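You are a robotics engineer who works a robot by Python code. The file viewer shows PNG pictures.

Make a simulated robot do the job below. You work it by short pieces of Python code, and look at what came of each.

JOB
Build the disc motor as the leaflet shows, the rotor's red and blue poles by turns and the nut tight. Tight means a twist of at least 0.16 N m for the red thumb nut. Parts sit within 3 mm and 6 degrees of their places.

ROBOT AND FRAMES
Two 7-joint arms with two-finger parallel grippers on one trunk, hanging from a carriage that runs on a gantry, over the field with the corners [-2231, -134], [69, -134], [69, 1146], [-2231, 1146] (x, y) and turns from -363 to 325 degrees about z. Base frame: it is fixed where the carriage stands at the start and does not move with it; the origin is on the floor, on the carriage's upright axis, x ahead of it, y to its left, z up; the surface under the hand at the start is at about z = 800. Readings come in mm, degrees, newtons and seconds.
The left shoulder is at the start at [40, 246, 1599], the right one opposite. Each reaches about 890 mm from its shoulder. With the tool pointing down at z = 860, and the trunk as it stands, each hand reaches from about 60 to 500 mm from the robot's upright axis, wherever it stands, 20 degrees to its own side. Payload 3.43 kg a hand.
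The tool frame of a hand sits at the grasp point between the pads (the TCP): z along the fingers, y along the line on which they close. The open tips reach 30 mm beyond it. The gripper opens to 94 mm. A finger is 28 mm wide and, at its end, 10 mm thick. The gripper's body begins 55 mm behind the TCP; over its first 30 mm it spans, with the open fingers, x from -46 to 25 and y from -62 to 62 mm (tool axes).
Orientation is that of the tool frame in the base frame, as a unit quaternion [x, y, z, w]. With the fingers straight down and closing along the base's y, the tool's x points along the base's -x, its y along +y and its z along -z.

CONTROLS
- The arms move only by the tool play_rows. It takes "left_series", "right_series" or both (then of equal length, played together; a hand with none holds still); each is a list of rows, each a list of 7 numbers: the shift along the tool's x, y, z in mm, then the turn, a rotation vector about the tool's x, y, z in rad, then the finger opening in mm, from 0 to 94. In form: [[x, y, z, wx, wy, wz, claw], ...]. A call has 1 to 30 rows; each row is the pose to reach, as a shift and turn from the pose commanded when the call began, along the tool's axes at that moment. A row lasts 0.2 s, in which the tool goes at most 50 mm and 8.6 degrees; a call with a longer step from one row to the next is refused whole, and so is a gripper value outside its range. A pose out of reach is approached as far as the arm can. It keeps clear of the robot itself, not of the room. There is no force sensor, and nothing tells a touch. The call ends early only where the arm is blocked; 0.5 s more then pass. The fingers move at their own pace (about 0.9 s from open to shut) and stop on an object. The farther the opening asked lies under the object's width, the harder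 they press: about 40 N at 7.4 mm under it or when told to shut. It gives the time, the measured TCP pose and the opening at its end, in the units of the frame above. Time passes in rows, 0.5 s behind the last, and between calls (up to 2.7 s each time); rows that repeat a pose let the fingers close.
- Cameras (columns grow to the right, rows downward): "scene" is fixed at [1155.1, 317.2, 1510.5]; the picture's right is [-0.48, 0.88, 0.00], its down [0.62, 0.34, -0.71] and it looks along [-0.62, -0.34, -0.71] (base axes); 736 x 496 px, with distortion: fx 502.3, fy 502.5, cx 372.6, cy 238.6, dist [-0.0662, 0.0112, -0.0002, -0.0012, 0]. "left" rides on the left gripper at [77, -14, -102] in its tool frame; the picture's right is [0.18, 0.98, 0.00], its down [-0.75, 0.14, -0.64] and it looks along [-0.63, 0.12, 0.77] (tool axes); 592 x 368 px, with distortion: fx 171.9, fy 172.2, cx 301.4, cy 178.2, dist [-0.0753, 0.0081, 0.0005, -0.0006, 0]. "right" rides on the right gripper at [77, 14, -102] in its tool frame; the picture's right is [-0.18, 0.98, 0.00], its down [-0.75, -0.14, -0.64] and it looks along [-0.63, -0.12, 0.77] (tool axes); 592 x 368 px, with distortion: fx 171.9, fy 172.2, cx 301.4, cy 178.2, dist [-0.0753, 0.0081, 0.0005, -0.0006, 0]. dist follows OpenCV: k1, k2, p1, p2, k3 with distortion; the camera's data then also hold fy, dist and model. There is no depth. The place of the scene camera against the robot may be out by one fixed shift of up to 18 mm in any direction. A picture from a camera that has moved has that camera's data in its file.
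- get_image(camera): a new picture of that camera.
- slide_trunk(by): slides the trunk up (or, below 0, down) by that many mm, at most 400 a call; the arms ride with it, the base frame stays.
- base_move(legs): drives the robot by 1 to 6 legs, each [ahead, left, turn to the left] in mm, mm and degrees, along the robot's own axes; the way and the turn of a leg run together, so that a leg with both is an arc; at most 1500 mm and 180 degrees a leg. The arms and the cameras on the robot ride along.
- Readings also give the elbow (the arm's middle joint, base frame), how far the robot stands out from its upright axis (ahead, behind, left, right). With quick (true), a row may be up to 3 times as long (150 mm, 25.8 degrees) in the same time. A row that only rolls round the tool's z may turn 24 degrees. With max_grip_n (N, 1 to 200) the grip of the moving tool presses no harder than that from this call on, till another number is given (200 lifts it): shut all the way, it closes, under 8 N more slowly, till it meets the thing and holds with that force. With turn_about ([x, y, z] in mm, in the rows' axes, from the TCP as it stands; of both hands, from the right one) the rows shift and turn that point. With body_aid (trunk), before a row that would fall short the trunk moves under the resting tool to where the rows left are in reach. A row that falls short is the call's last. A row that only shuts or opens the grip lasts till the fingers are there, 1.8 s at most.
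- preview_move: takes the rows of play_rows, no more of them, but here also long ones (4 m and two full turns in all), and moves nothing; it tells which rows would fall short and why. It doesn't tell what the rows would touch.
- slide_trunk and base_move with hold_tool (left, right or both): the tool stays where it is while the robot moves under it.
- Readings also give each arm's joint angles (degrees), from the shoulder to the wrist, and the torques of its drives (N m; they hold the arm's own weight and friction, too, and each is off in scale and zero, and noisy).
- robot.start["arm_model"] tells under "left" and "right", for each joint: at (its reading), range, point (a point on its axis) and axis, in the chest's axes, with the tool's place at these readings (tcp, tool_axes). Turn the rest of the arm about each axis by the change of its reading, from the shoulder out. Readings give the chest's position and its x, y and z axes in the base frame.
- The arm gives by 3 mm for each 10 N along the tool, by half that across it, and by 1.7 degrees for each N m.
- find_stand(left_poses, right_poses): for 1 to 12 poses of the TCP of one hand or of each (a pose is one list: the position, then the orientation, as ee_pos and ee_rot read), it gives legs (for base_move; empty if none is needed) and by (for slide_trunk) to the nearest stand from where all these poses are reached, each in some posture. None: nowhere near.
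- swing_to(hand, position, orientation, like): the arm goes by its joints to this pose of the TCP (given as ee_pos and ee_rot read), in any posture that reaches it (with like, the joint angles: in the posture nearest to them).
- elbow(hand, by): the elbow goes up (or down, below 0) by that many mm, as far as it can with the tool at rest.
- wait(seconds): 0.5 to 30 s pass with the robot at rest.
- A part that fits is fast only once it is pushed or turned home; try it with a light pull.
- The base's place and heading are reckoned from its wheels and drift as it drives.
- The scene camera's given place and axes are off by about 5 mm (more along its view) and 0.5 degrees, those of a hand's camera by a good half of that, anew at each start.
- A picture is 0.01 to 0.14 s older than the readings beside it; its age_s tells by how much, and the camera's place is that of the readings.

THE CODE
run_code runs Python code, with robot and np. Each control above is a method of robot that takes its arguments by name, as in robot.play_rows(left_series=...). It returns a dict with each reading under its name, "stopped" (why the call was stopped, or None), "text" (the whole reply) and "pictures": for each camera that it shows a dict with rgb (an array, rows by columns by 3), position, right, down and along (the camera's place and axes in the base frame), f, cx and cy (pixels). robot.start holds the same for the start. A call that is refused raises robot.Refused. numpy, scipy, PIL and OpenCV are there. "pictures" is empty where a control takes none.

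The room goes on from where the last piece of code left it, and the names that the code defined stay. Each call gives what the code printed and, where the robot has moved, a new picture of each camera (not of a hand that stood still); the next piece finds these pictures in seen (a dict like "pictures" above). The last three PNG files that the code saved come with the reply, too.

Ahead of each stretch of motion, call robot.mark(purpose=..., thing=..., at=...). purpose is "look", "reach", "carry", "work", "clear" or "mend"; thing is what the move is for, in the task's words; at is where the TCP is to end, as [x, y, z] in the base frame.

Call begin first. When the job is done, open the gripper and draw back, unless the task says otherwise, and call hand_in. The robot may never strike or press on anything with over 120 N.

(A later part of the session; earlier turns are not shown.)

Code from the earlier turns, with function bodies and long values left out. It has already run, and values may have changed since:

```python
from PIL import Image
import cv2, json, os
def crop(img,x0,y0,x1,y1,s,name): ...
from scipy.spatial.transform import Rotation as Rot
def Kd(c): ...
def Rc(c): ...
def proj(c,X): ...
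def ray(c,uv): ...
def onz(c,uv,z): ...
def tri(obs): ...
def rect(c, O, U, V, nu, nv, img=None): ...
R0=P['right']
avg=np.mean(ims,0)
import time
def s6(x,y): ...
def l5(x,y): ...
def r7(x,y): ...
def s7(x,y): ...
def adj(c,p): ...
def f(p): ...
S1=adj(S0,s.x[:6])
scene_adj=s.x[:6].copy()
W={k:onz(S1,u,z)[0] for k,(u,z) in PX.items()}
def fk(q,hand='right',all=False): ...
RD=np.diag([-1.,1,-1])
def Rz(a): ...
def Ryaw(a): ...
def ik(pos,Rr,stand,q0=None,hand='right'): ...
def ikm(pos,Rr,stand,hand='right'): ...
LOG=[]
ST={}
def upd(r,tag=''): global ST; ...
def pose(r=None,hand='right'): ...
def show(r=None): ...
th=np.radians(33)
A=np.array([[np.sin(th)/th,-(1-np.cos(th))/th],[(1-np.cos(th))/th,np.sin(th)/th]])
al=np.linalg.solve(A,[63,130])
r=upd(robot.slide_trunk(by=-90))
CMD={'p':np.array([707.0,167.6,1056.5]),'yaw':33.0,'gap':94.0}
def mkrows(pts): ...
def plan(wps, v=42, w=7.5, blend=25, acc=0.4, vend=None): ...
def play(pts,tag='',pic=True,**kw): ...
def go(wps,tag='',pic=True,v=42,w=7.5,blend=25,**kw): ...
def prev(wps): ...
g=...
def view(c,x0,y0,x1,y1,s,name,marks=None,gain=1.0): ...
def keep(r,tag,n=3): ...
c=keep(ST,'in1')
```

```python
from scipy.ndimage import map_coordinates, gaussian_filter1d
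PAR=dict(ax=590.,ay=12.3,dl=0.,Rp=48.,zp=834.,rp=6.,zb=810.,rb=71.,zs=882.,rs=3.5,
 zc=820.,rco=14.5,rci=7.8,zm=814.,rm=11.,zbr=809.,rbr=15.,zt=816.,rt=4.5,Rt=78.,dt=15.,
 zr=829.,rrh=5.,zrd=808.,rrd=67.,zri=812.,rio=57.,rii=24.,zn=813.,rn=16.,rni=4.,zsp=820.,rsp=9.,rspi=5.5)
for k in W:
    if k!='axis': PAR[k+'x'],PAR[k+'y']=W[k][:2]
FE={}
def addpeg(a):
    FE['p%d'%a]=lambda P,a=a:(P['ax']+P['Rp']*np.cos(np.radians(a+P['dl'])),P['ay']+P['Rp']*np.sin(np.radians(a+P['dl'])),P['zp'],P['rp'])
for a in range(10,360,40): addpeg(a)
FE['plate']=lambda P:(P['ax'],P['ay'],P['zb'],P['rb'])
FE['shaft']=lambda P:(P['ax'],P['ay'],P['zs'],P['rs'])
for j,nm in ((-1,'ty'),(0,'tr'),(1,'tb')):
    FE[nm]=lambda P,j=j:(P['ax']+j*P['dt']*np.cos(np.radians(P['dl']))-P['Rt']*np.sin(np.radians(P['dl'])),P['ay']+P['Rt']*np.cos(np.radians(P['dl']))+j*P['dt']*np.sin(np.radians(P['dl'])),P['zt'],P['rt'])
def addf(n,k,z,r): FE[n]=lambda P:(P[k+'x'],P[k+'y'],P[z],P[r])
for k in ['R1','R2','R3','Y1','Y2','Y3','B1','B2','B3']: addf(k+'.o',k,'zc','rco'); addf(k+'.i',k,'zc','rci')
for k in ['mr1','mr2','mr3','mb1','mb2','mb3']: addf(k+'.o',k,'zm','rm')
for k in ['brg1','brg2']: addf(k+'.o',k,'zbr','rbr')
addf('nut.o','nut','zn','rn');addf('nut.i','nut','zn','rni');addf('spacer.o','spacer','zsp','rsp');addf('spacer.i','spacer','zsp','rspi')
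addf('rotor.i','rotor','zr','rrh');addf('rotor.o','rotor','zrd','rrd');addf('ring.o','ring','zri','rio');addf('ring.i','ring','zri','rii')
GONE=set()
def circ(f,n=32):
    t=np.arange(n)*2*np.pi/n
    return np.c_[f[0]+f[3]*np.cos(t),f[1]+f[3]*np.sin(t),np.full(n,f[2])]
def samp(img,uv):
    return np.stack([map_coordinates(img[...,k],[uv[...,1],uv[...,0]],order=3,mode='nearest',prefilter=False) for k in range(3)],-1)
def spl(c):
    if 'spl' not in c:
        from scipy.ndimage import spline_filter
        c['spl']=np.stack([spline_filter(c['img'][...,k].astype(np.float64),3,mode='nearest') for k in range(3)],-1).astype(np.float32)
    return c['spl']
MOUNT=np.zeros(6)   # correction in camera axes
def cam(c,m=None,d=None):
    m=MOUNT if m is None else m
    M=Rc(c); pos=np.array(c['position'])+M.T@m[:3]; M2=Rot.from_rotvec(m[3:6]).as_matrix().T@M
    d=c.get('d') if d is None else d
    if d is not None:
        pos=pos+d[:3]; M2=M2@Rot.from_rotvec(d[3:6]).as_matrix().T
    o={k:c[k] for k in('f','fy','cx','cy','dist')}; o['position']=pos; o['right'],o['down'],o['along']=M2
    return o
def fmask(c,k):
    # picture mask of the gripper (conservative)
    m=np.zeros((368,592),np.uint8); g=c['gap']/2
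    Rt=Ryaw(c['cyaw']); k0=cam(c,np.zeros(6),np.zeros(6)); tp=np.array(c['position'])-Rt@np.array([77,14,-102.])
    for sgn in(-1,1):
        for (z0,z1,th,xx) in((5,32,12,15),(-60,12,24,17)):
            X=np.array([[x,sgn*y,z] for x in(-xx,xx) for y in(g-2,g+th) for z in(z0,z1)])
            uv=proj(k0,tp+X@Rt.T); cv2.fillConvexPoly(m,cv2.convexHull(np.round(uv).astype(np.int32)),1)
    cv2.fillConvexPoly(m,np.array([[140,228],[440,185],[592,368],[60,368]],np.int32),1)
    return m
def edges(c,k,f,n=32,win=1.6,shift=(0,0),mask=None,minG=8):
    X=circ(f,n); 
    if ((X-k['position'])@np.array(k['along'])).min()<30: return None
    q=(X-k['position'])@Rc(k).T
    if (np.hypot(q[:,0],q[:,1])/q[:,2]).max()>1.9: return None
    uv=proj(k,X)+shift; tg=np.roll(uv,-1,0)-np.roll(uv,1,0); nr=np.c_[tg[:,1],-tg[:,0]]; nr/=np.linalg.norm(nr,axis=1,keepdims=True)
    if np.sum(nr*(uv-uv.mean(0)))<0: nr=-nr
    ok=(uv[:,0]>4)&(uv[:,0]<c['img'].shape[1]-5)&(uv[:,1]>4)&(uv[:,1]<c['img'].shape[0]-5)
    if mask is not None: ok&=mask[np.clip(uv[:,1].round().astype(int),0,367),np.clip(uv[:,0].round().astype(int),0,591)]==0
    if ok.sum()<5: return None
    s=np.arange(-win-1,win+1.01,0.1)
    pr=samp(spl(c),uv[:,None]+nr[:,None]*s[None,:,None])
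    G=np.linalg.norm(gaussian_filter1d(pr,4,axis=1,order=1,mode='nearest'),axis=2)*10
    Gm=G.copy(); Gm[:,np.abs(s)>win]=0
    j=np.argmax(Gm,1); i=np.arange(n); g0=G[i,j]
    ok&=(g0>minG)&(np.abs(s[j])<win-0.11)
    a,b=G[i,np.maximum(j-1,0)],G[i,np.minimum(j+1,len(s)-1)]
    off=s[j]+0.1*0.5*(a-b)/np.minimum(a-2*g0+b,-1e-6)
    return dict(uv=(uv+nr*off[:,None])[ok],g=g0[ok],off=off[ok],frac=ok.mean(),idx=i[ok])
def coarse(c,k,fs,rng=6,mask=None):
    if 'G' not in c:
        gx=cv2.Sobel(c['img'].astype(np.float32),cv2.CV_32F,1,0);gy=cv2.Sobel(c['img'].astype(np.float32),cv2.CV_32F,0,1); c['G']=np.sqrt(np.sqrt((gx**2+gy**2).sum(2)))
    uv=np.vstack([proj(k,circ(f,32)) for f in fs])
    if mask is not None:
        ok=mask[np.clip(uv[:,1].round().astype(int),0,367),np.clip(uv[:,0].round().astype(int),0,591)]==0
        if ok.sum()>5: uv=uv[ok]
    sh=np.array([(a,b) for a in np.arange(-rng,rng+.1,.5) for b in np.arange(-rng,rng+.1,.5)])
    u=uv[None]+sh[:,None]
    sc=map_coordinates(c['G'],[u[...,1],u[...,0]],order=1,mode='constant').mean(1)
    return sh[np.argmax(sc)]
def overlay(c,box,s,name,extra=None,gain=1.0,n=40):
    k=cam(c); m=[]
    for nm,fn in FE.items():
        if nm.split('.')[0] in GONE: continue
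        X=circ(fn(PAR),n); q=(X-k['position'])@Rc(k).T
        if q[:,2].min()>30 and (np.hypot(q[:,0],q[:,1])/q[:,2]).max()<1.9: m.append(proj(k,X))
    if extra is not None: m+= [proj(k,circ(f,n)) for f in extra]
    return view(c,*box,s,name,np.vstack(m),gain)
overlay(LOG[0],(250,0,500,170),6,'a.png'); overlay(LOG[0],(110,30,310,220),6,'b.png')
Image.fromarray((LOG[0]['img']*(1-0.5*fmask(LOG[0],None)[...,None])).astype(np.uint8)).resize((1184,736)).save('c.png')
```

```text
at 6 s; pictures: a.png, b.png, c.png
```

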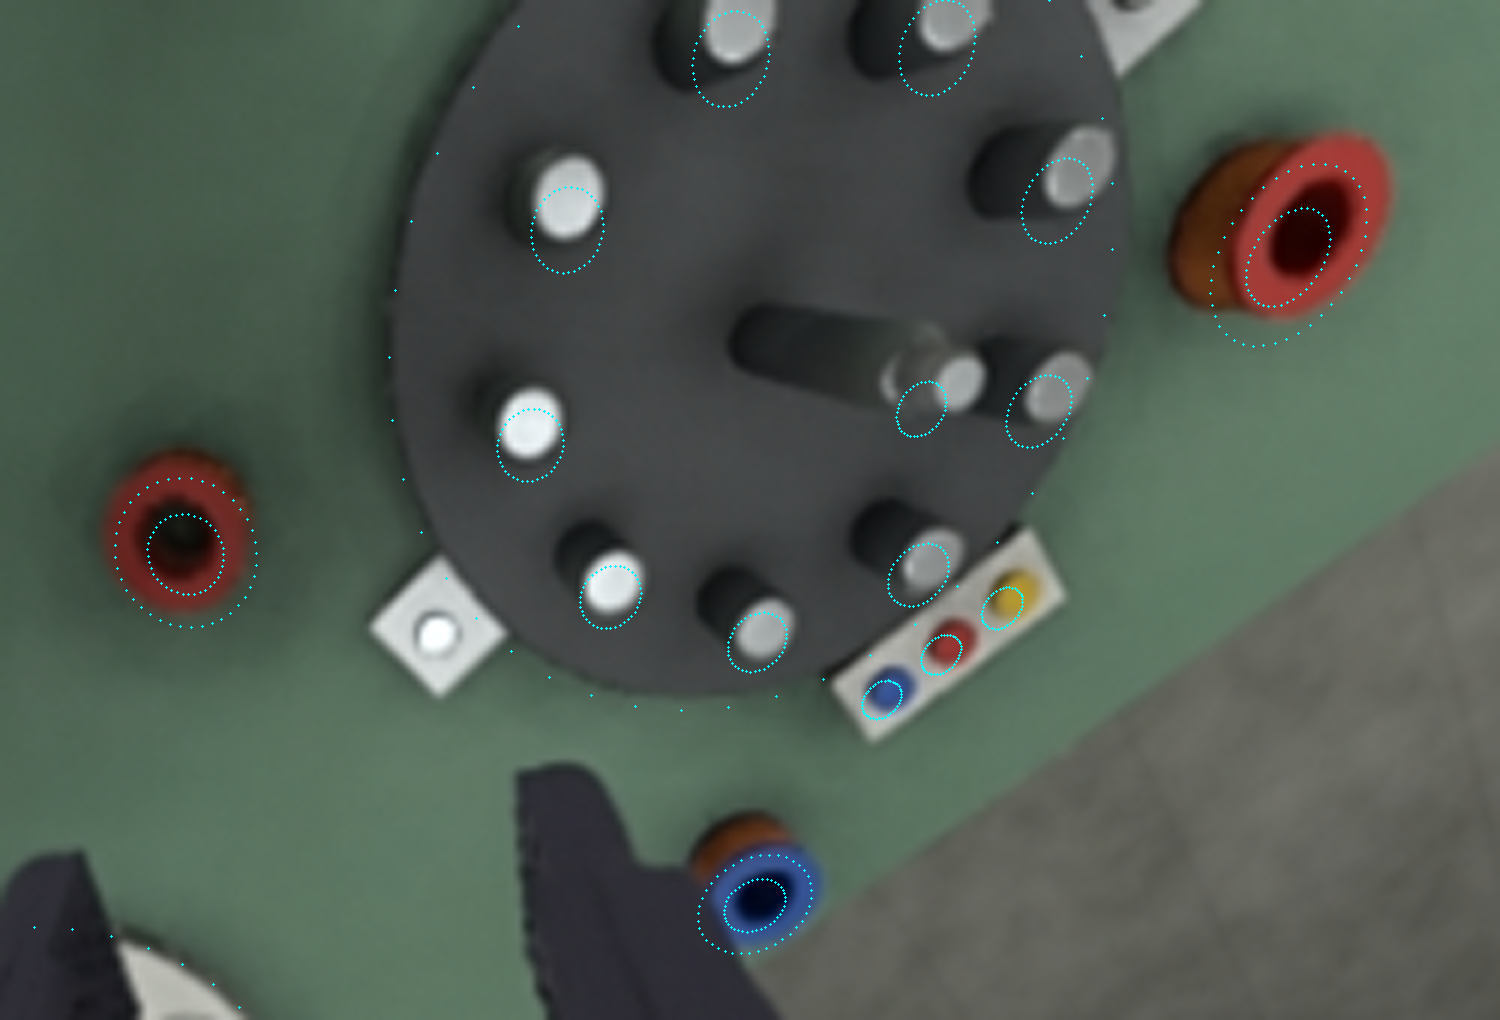

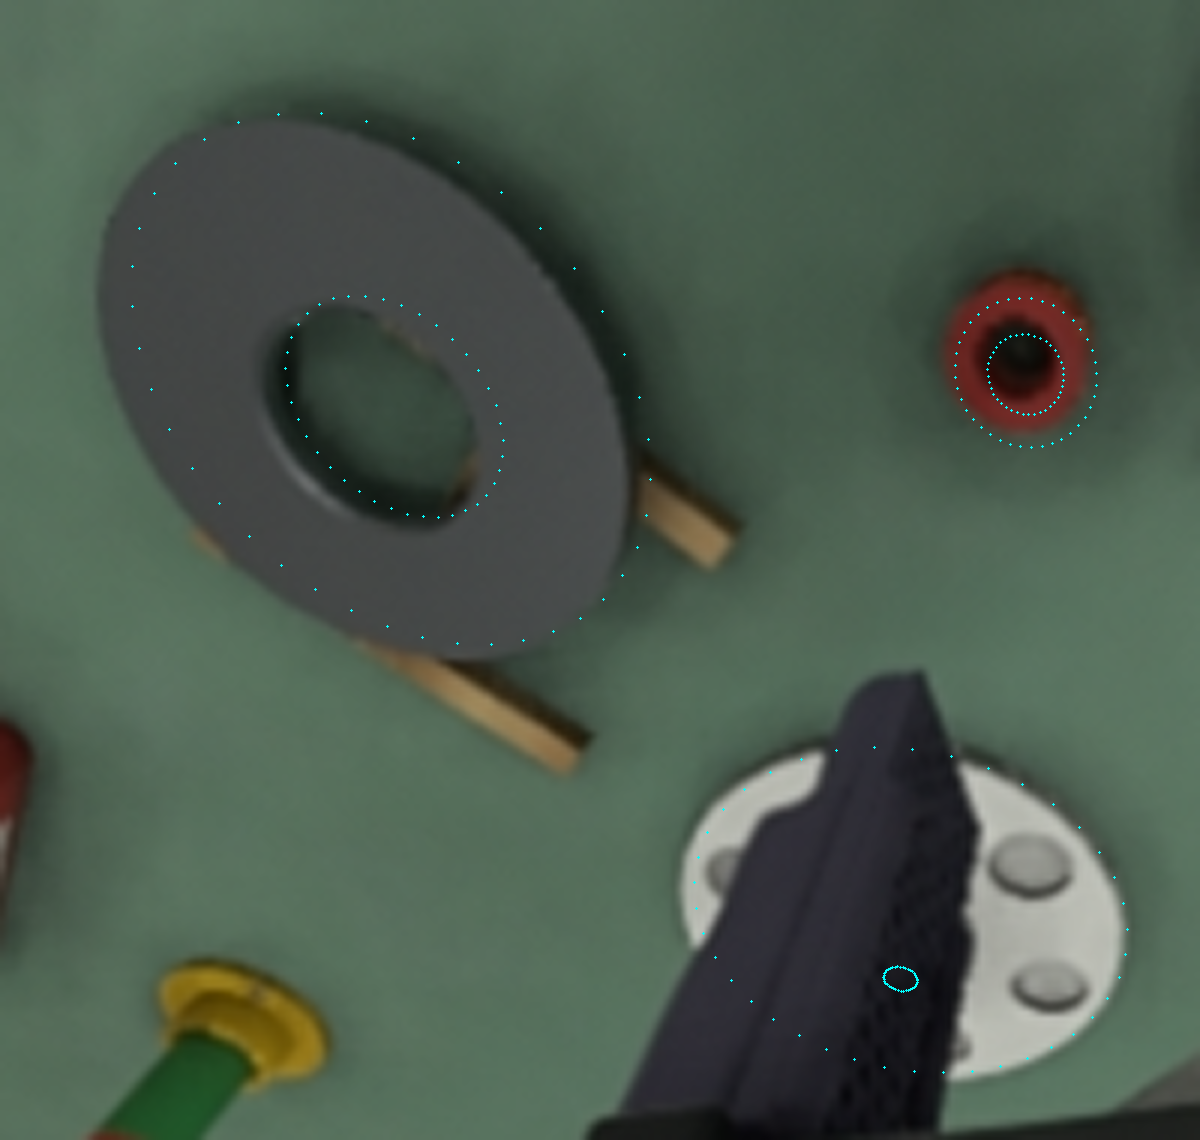

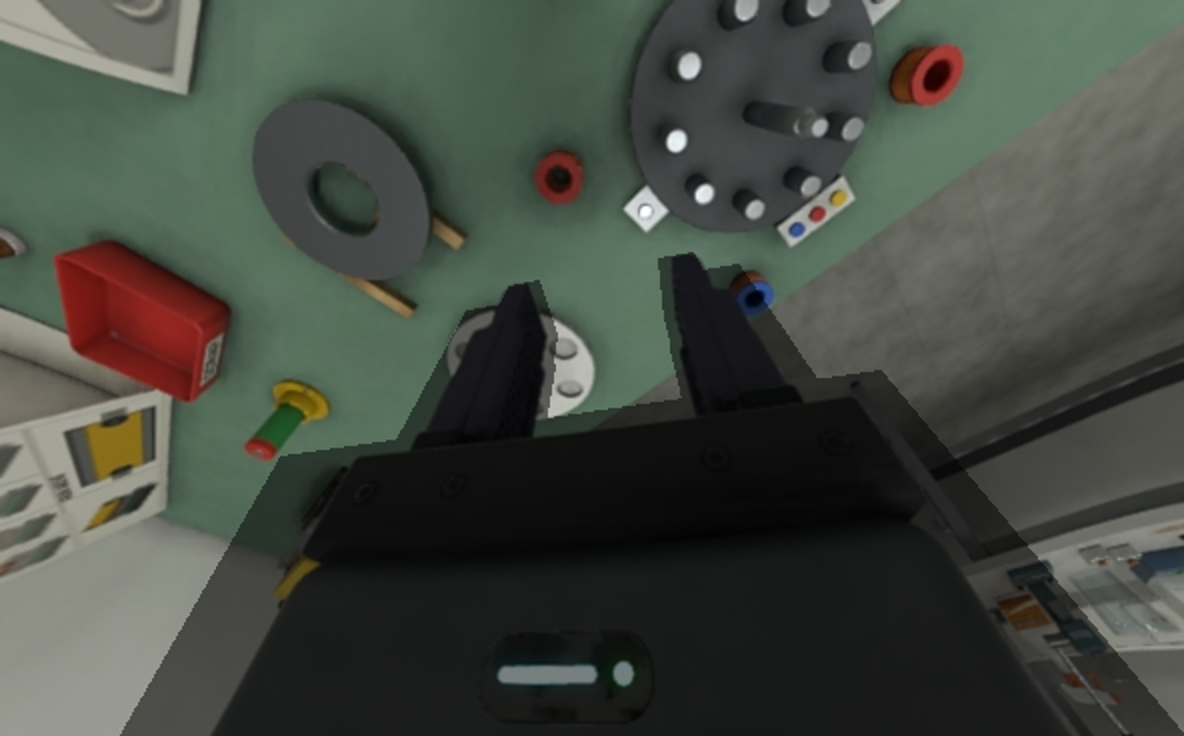

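```python
from scipy.sparse import lil_matrix
def measure(c,first=False,rng=6,names=None):
    k=cam(c); mk=fmask(c,k); E={}
    if 'extra_mask' in c: mk=mk|c['extra_mask']
    groups={}
    for nm in (FE if names is None else names):
        if nm.split('.')[0] in c.get('gone',set()) or nm in c.get('skip',set()): continue
        groups.setdefault(nm.split('.')[0],[]).append(nm)
    for g,nms in groups.items():
        fs=[FE[n](PAR) for n in nms]; sh=np.zeros(2)
        q=(np.array(fs[0][:3])-k['position'])@Rc(k).T
        if q[2]<30 or np.hypot(q[0],q[1])/q[2]>1.8 or np.linalg.norm(q)>520: continue
        if first: sh=coarse(c,k,fs,rng,mk)
        for n,f in zip(nms,fs):
            N=96 if f[3]>40 else (32 if f[3]>9 else 20)
            e=edges(c,k,f,N,win=2.2 if first else 1.3,shift=sh,mask=mk,minG=5)
            if e is not None and len(e['uv'])>=max(6,0.2*N): E[n]=e
    c['E']=E
    K,d=Kd(c)
    for e in E.values():
        e['n']=np.c_[cv2.undistortPointsIter(e['uv'].reshape(-1,1,2),K,d,None,None,(3,100,1e-10)).reshape(-1,2),np.ones(len(e['uv']))]
    return E
def eres(k,f,n):
    M=Rc(k) if 'M' not in k else k['M']; o=k['position']; v=n@M
    t=(f[2]-o[2])/v[:,2]; X=o[:2]+v[:,:2]*t[:,None]-np.array(f[:2]); rr=np.linalg.norm(X,axis=1); u=X/rr[:,None]
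    # gradient of rr w.r.t. normalised picture coordinates
    g=np.stack([t*((u@M[j,:2])-(u*v[:,:2]).sum(1)*M[j,2]/v[:,2]) for j in(0,1)],1)
    return (rr-f[3])/np.linalg.norm(g,axis=1)*k['f']
def rob(r,s=0.25): return np.sign(r)*np.sqrt(np.log1p((r/s)**2))
def BA(views,free,mount=True,sp=0.6,sr=0.0015,prior=None,verbose=True,wt=0.5):
    global MOUNT
    free=list(free); nf=len(free); p0=np.array([PAR[k] for k in free])
    x0=np.r_[p0,MOUNT,np.concatenate([c.get('d',np.zeros(6)) for c in views])]
    sig=np.array([(prior or {}).get(k,5.) for k in free]); m0=MOUNT.copy()
    def vres(c,Pd,m,d):
        k=cam(c,m,d); k['M']=np.array([k['right'],k['down'],k['along']])
        r=[wt*rob(eres(k,FE[n](Pd),e['n'])) for n,e in c['E'].items()]
        s=c.get('sig',np.r_[[sp]*3,[sr]*3])
        return np.concatenate(r+[d/s])
    def split(x):
        Pd=dict(PAR); Pd.update(zip(free,x[:nf])); return Pd,x[nf:nf+6],x[nf+6:].reshape(-1,6)
    def f(x):
        Pd,m,D=split(x)
        return np.concatenate([vres(c,Pd,m,d) for c,d in zip(views,D)]+[(x[:nf]-p0)/sig,(m/np.r_[[3.]*3,[0.006]*3] if mount else (m-m0)*1e4)])
    lens=[sum(len(e['n']) for e in c['E'].values())+6 for c in views]
    Sp=lil_matrix((sum(lens)+nf+6,len(x0)),dtype=int); i=0
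    for j,l in enumerate(lens): Sp[i:i+l,:nf+6]=1; Sp[i:i+l,nf+6+6*j:nf+12+6*j]=1; i+=l
    Sp[i:,:nf+6]=1
    from scipy.optimize._numdiff import approx_derivative, group_columns
    Sp=Sp.tocsr(); grp=group_columns(Sp); x=x0.copy(); lam=1e-4; r=f(x)
    for it in range(14):
        J=approx_derivative(f,x,method='2-point',abs_step=1e-5,sparsity=(Sp,grp),f0=r).toarray(); H=J.T@J; g=J.T@r
        for tr in range(8):
            dx=-np.linalg.solve(H+lam*np.diag(np.diag(H))*1e-2,g); r2=f(x+dx)
            if r2@r2<r@r: break
            lam*=10
        gain=r@r-r2@r2
        if gain>0: x=x+dx;r=r2;lam/=5
        if gain<0.05: break
    Pd,m,D=split(x); PAR.update(Pd); MOUNT=m.copy()
    for c,d in zip(views,D): c['d']=d.copy()
    sd=np.sqrt(np.diag(np.linalg.inv(H)))
    if verbose:
        print(' '.join('%s=%.2f(%.2f)'%(k,PAR[k],s) for k,s in zip(free,sd)))
        print('mount',MOUNT[:3].round(2),np.degrees(MOUNT[3:]).round(2),'sd',sd[nf:nf+3].round(2),np.degrees(sd[nf+3:nf+6]).round(2))
        for c in views:
            k=cam(c); rr=np.concatenate([eres(k,FE[n](PAR),e['n']) for n,e in c['E'].items()])
            print(' ',c['tag'],'d',c['d'][:3].round(2),np.degrees(c['d'][3:]).round(2),'n',len(rr),'med',np.median(np.abs(rr)).round(3))
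def used(views):
    class D(dict):
        def __getitem__(s,k): U.add(k); return dict.__getitem__(s,k)
    U=set(); d=D(PAR)
    for c in views:
        for n in c['E']: FE[n](d)
    return sorted(U)
def eshow(c,box,s,name): return view(c,*box,s,name,np.vstack([e['uv'] for e in c['E'].values()]))
V0=dict(R0); V0.update(img=R0['rgb'].astype(np.float32),tag='start',gap=94,cyaw=0.,sig=np.array([6,6,1,.0015,.0015,.01]))
c=LOG[0]; c['gap']=52; c['skip']={'shaft'}
PAR['zs']=886
measure(V0,True,3); measure(c,True,8)
print(list(V0['E']),list(c['E']))
t0=time.time(); BA([V0,c],used([V0,c])); print(time.time()-t0)
for it in range(2):
    measure(V0); measure(c); BA([V0,c],used([V0,c]),verbose=it==1)
overlay(c,(250,0,500,170),6,'a.png'); overlay(V0,(340,0,520,190),7,'b.png')
```

```text
['p210', 'p250', 'p290', 'shaft', 'B1.o', 'B1.i', 'mr1.o', 'brg1.o', 'nut.o', 'nut.i', 'spacer.o', 'spacer.i'] ['p10', 'p50', 'p90', 'p130', 'p170', 'p210', 'p250', 'p290', 'p330', 'plate', 'ty', 'tr', 'tb', 'R1.o', 'R1.i', 'R2.o', 'R2.i', 'B2.o', 'B2.i', 'rotor.o', 'ring.o', 'ring.i']
B1x=548.42(1.70) B1y=-125.04(1.89) B2x=653.20(1.71) B2y=113.39(2.51) R1x=504.13(2.49) R1y=63.96(2.04) R2x=692.40(1.70) R2y=-43.91(1.51) Rp=48.31(0.46) Rt=80.41(2.84) ax=588.95(1.45) ay=11.49(1.69) brg1x=503.62(1.60) brg1y=-54.15(2.86) dl=-0.06(0.31) dt=8.59(0.43) mr1x=441.12(3.44) mr1y=-122.71(2.66) nutx=491.82(1.80) nuty=-177.27(2.20) rb=69.65(0.68) rbr=13.51(0.37) rci=7.46(0.14) rco=13.95(0.21) rii=22.25(0.44) ringx=800.45(3.06) ringy=-140.74(2.29) rio=57.20(1.03) rm=12.95(3.31) rn=14.07(0.24) rni=4.32(0.20) rotorx=845.28(3.39) rotory=36.02(2.34) rp=5.36(0.07) rrd=67.15(1.10) rs=5.62(0.49) rsp=5.96(0.28) rspi=5.91(0.27) rt=12.00(0.83) spacerx=602.87(1.90) spacery=-110.09(2.49) zb=814.72(2.23) zbr=808.25(4.38) zc=821.78(3.28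) zm=812.51(4.66) zn=813.10(4.80) zp=836.22(2.08) zrd=808.60(3.77) zri=814.10(4.03) zs=885.83(2.14) zsp=820.01(4.45) zt=814.61(4.18)
mount [0.07 0.74 4.24] [0.18 0.15 0.26] sd [1.61 1.8  1.92] [0.17 0.23 0.25]
  start d [-2.11 -4.   -0.06] [-0.    0.02 -0.17] n 248 med 0.13
  in1 d [ 0.07  0.13 -0.09] [ 0.02  0.01 -0.  ] n 562 med 0.171
6.892065525054932
B1x=547.90(1.72) B1y=-126.13(1.91) B2x=652.22(1.72) B2y=112.35(2.47) R1x=503.25(2.45) R1y=62.68(2.03) R2x=691.78(1.70) R2y=-44.80(1.52) Rp=48.34(0.45) Rt=79.75(0.97) ax=588.14(1.47) ay=10.47(1.69) brg1x=503.20(1.64) brg1y=-54.97(2.87) dl=0.07(0.31) dt=7.83(0.21) nutx=491.44(1.85) nuty=-178.03(2.26) rb=69.72(0.66) rbr=13.18(0.32) rci=7.45(0.14) rco=13.96(0.20) rii=22.18(0.44) ringx=800.68(3.06) ringy=-141.84(2.29) rio=57.50(1.03) rn=14.12(0.24) rni=4.33(0.20) rotorx=845.47(3.38) rotory=35.88(2.33) rp=5.36(0.07) rrd=67.49(1.09) rs=5.61(0.49) rsp=5.89(0.27) rspi=5.89(0.27) rt=12.01(0.19) spacerx=602.67(1.92) spacery=-110.38(2.51) zb=815.84(2.08) zbr=807.75(4.39) zc=823.27(3.22) zn=812.86(4.80) zp=837.56(1.95) zrd=808.81(3.77) zri=814.72(4.03) zs=887.78(1.99) zsp=819.82(4.46) zt=817.20(2.19)
mount [-0.08  1.06  2.51] [0.23 0.2  0.15] sd [1.63 1.79 1.91] [0.16 0.23 0.25]
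  start d [-0.91 -5.16 -0.04] [-0.    0.01 -0.15] n 241 med 0.115
  in1 d [ 0.03  0.1  -0.04] [0.02 0.01 0.  ] n 557 med 0.152
at 6 s; pictures: a.png, b.png
```

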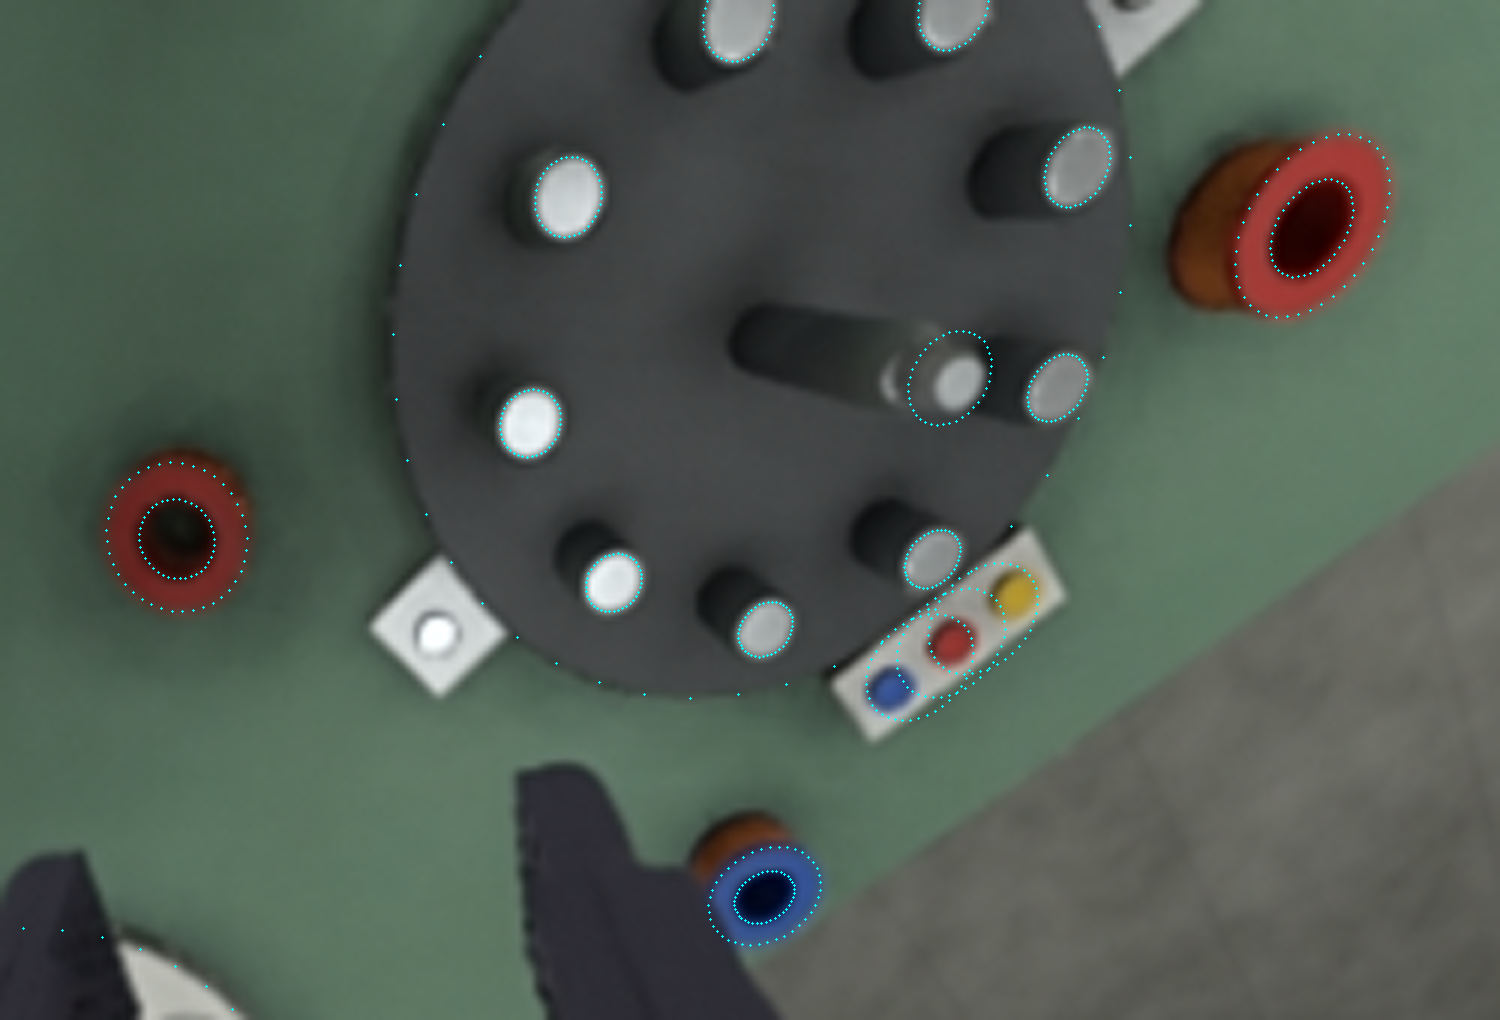

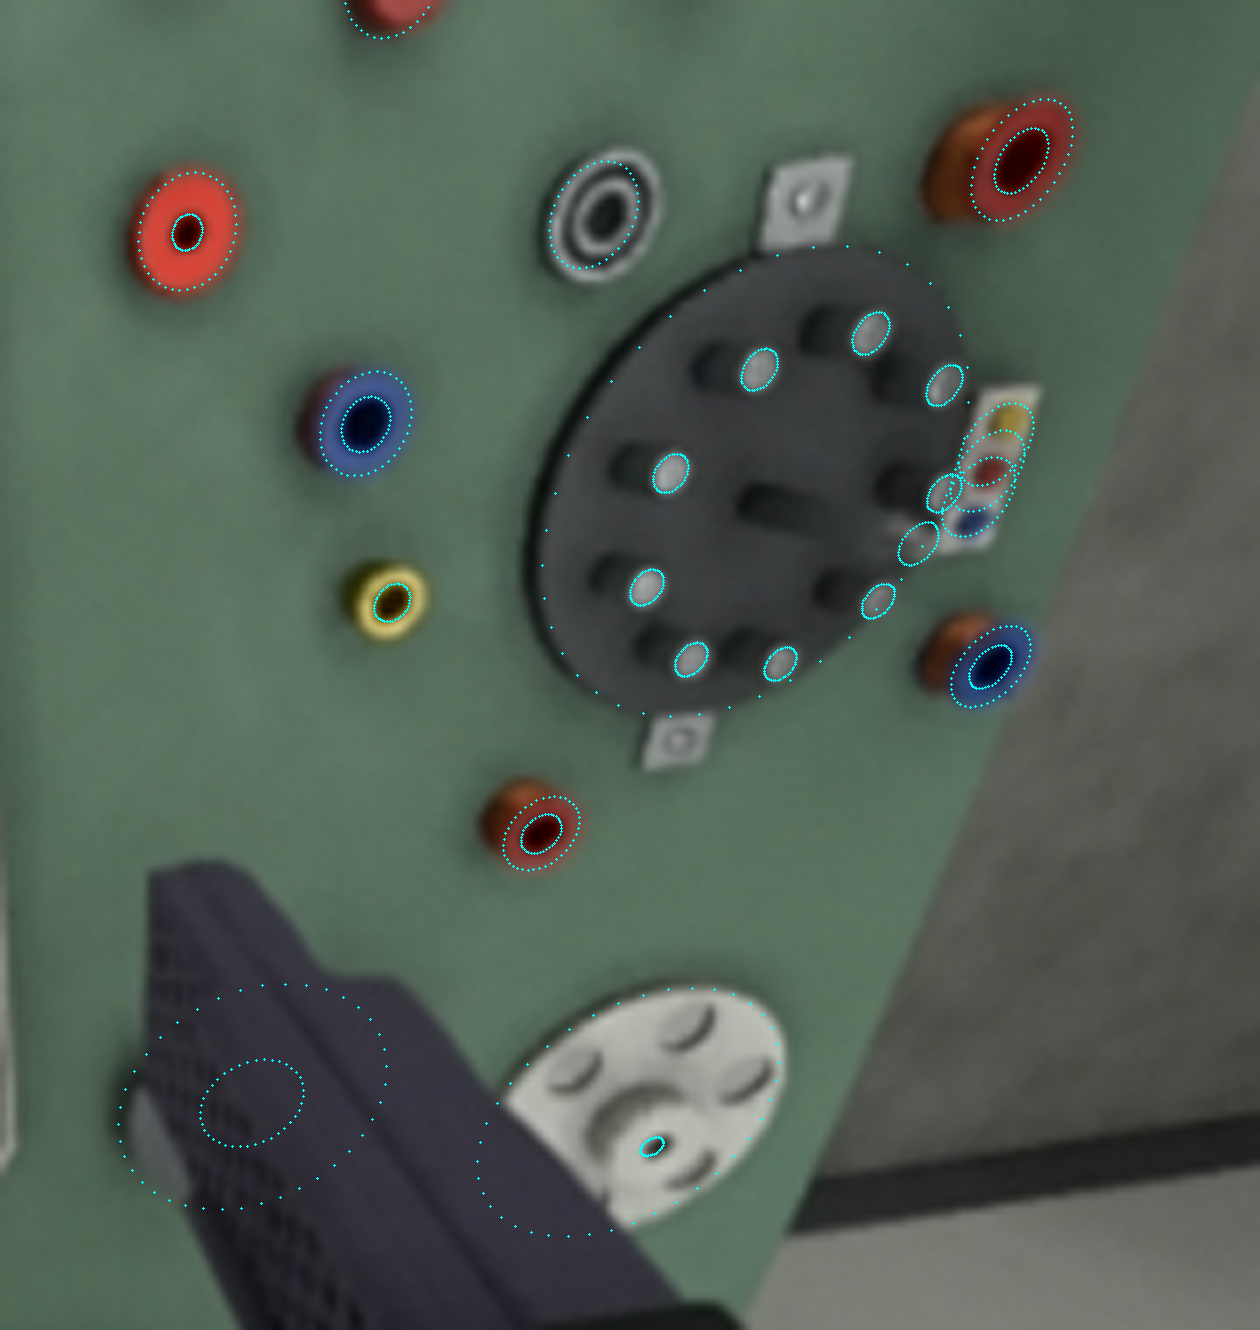

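```python
PAR.update(rt=4.5,dt=15.,rs=3.,rsp=9.,rspi=5.5,rbr=15.,brg1x=504.,brg1y=-54.)
c=go([[691.8,-44.8,876,60,44]],'hovR2')
def camerr(c):
    Rt=Ryaw(c['cyaw']); e=np.array(c['position'])-(c['cp']+Rt@np.array([77,14,-102.]))
    return e.round(2)
print([camerr(a) for a in LOG])
measure(c,True,4)
overlay(c,(220,0,520,200),5,'a.png')
```

```text
hovR2 t 7.4 cmd [691.8 -44.8 876. ] 60.0 err [ 0.1 -0.7  0.8] [ 0.14  0.21 -0.25] gap 43.7 q [12, 13, 28, 58, -18, -74, -39] tq [9.44, 7.81, 0.65, 6.86, -0.06, 0.15, 0.12] cz 1508.9
[array([-1.97, -0.56,  0.1 ]), array([-1.48, -1.52, -0.4 ])]
at 7 s; pictures: scene, right, a.png
```

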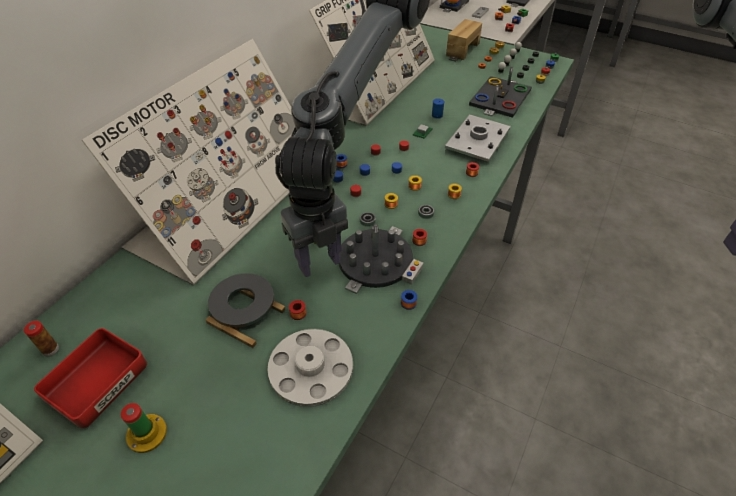

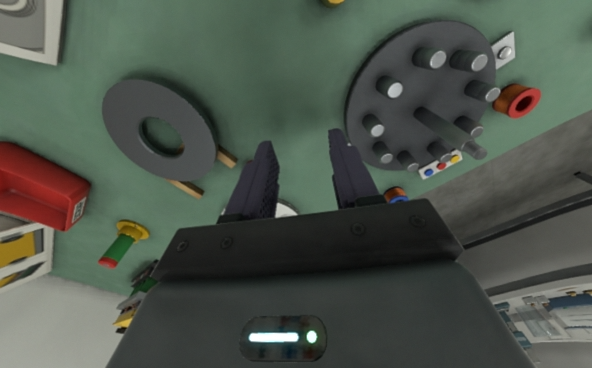

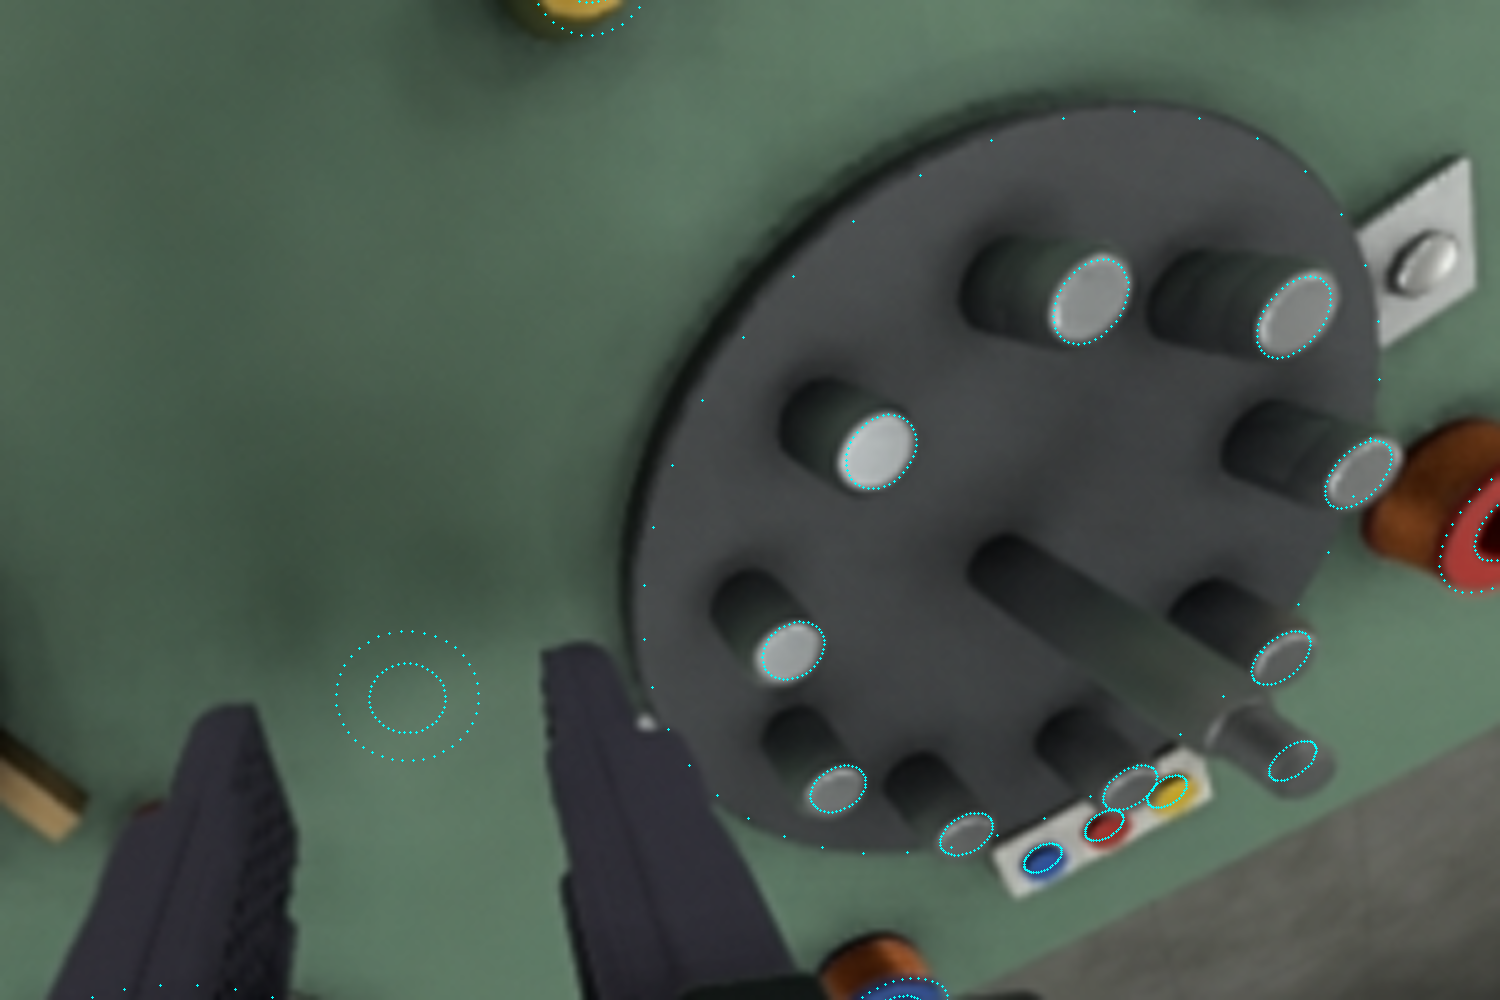

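```python
def scene(n=3):
    gs=[robot.get_image(camera='scene')['pictures']['scene'] for i in range(n)]
    s=adj(gs[-1],scene_adj); s['img']=np.mean([g['rgb'].astype(np.float32) for g in gs],0); return s
Sb=dict(S1); Sb['img']=avg
sn=scene()
view(sn,195,225,385,415,7,'a.png',gain=1.3)
df=np.abs(sn['img']-avg).max(2); Image.fromarray(np.clip(df*4,0,255).astype(np.uint8)).resize((1472,992)).save('b.png')
im=sn['img'][295:325,282:312]; red=(im[...,0]>100)&(im[...,1]<60)
print(onz(sn,[297,306.3],819.5))
```

```text
[[767.64629295 -41.33618491 819.5       ]]
at 7 s; pictures: a.png, b.png
```

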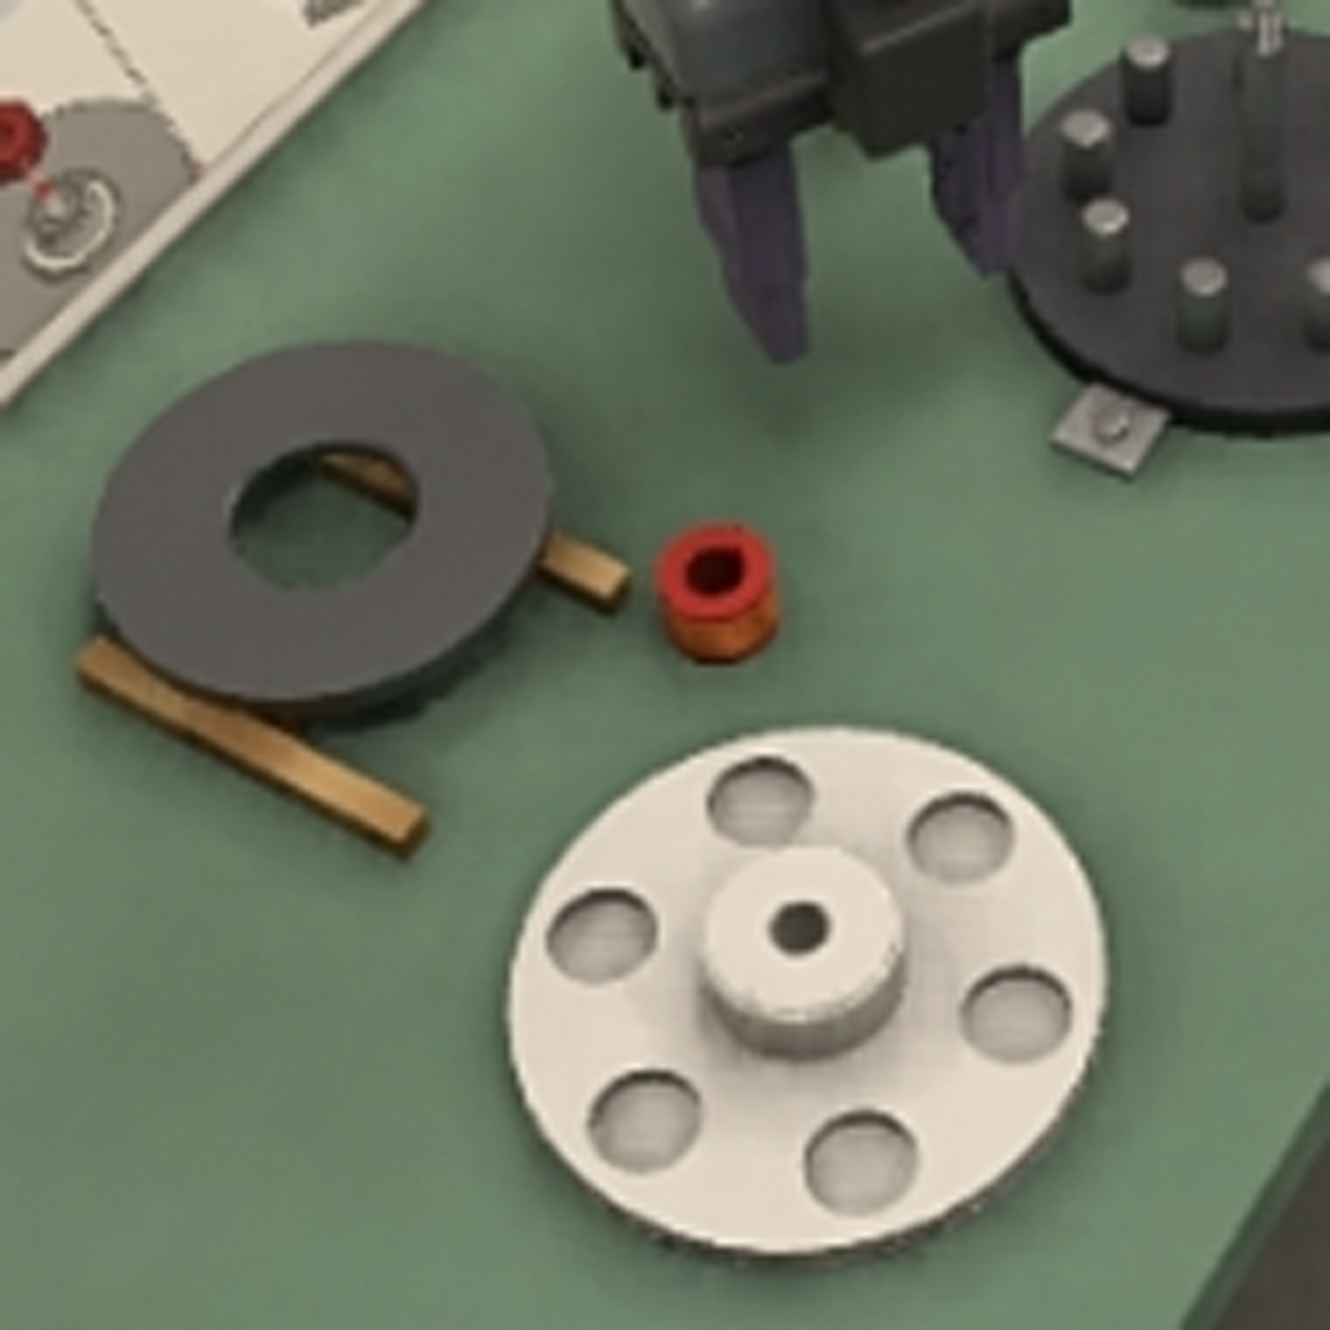

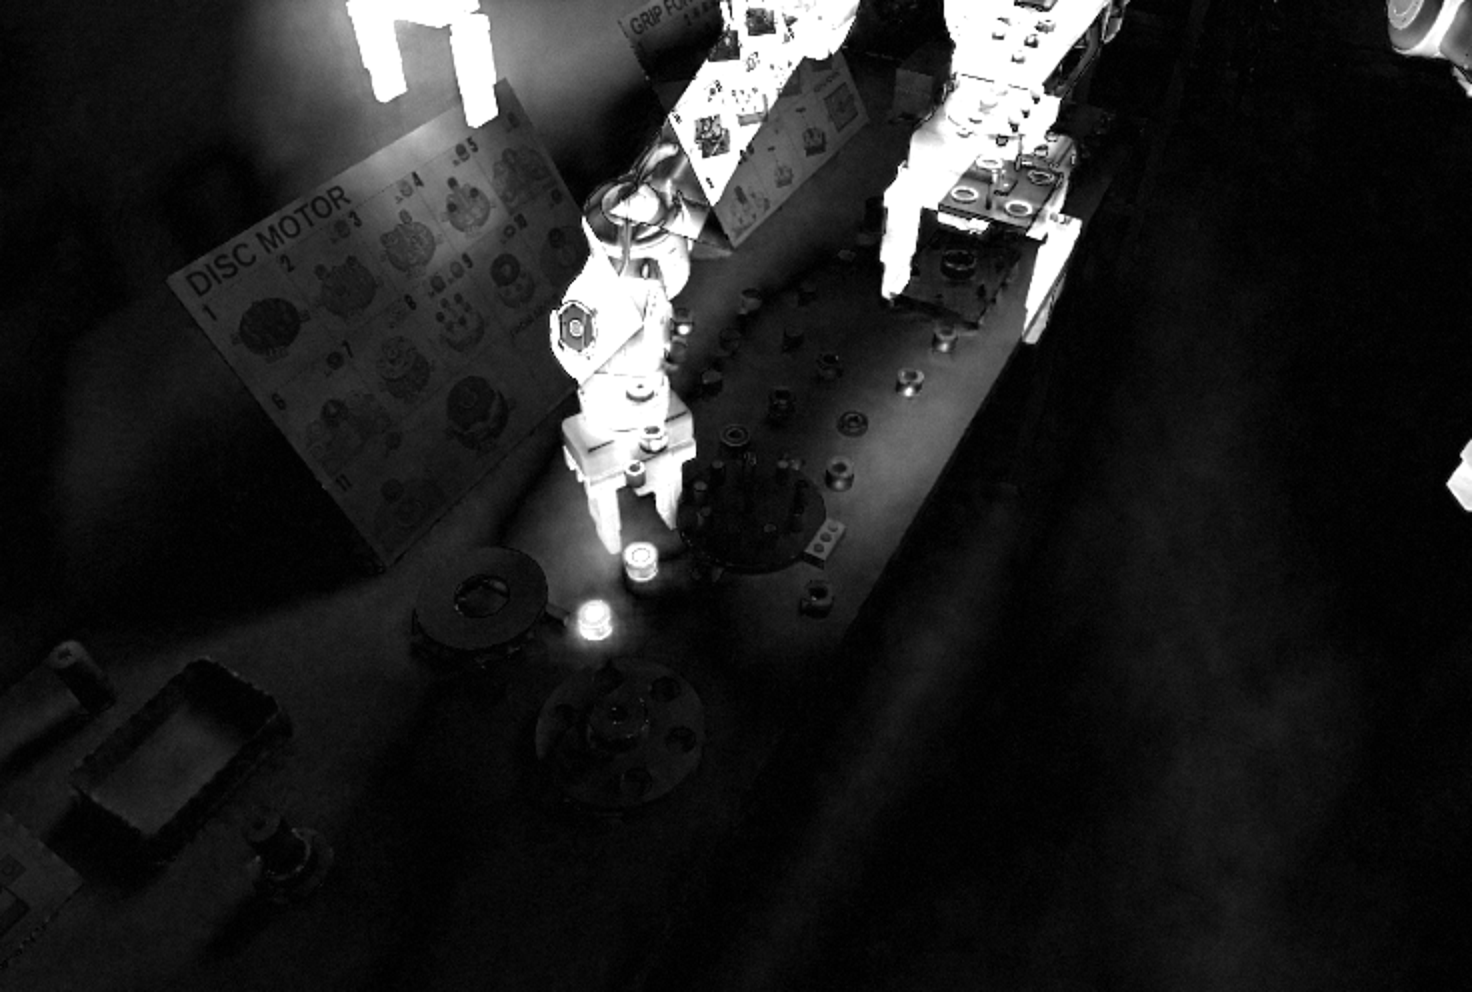

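```python
c1,c2=LOG[0],LOG[1]
for a in (V0,c1): a['gone']={'R2'}
c2['gone']={'R2'}; PAR['R2x'],PAR['R2y']=766.2,-42.9
c1['skip']=set(); c2['skip']={'shaft'}; V0['skip']={'shaft','brg1.o','brg2.o','spacer.o','mr1.o'}; c2['gone']|={'spacer'}
PAR['zb']=812.
for it in range(3):
    for a in (V0,c1,c2): measure(a,it==0,1.0)
    BA([V0,c1,c2],used([V0,c1,c2]),verbose=it==2)
overlay(c2,(330,0,550,200),6,'a.png')
ims=[]
for a,b in ((V0,(215,135,255,175)),(V0,(352,115,392,155)),(c1,(240,130,280,170)),(c1,(325,118,365,158)),(c2,(245,130,285,170)),(c2,(318,118,358,158))):
    ims.append(view(a,*b,12,None,gain=1.6))
Image.fromarray(np.vstack([np.hstack(ims[0::2]),np.hstack(ims[1::2])])).save('b.png')
```

```text
B1x=549.96(1.66) B1y=-126.56(1.60) B2x=652.43(1.75) B2y=110.53(1.87) R1x=504.75(1.82) R1y=60.28(1.80) Rp=47.92(0.31) Rt=78.23(0.64) ax=589.33(1.57) ay=8.62(1.57) dl=0.30(0.29) dt=14.94(0.19) nutx=493.96(1.86) nuty=-178.10(2.22) rb=68.82(0.45) rci=7.28(0.11) rco=13.81(0.11) rii=21.28(0.22) ringx=796.26(2.04) ringy=-139.16(1.85) rio=55.43(0.47) rn=14.07(0.24) rni=4.32(0.19) rotorx=846.16(3.37) rotory=35.67(2.29) rp=5.39(0.04) rrd=67.50(1.09) rs=4.97(0.32) rspi=5.87(0.26) rt=5.45(0.10) spacerx=604.53(1.98) spacery=-110.57(2.51) zb=812.81(1.74) zc=824.05(1.77) zn=812.87(4.81) zp=839.07(1.68) zrd=809.33(3.74) zri=824.02(1.96) zs=888.62(1.74) zsp=820.24(4.46) zt=819.53(1.76)
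mount [0.16 0.62 3.05] [ 0.13  0.13 -0.1 ] sd [1.58 1.59 1.82] [0.11 0.2  0.23]
  start d [ 1.44 -3.4  -0.03] [-0.    0.   -0.15] n 184 med 0.101
  in1 d [ 0.38 -0.66  0.66] [-0.    0.01  0.08] n 488 med 0.137
  hovR2 d [-0.41  0.71 -0.72] [ 0.02 -0.01 -0.07] n 429 med 0.205
at 7 s; pictures: a.png, b.png
```

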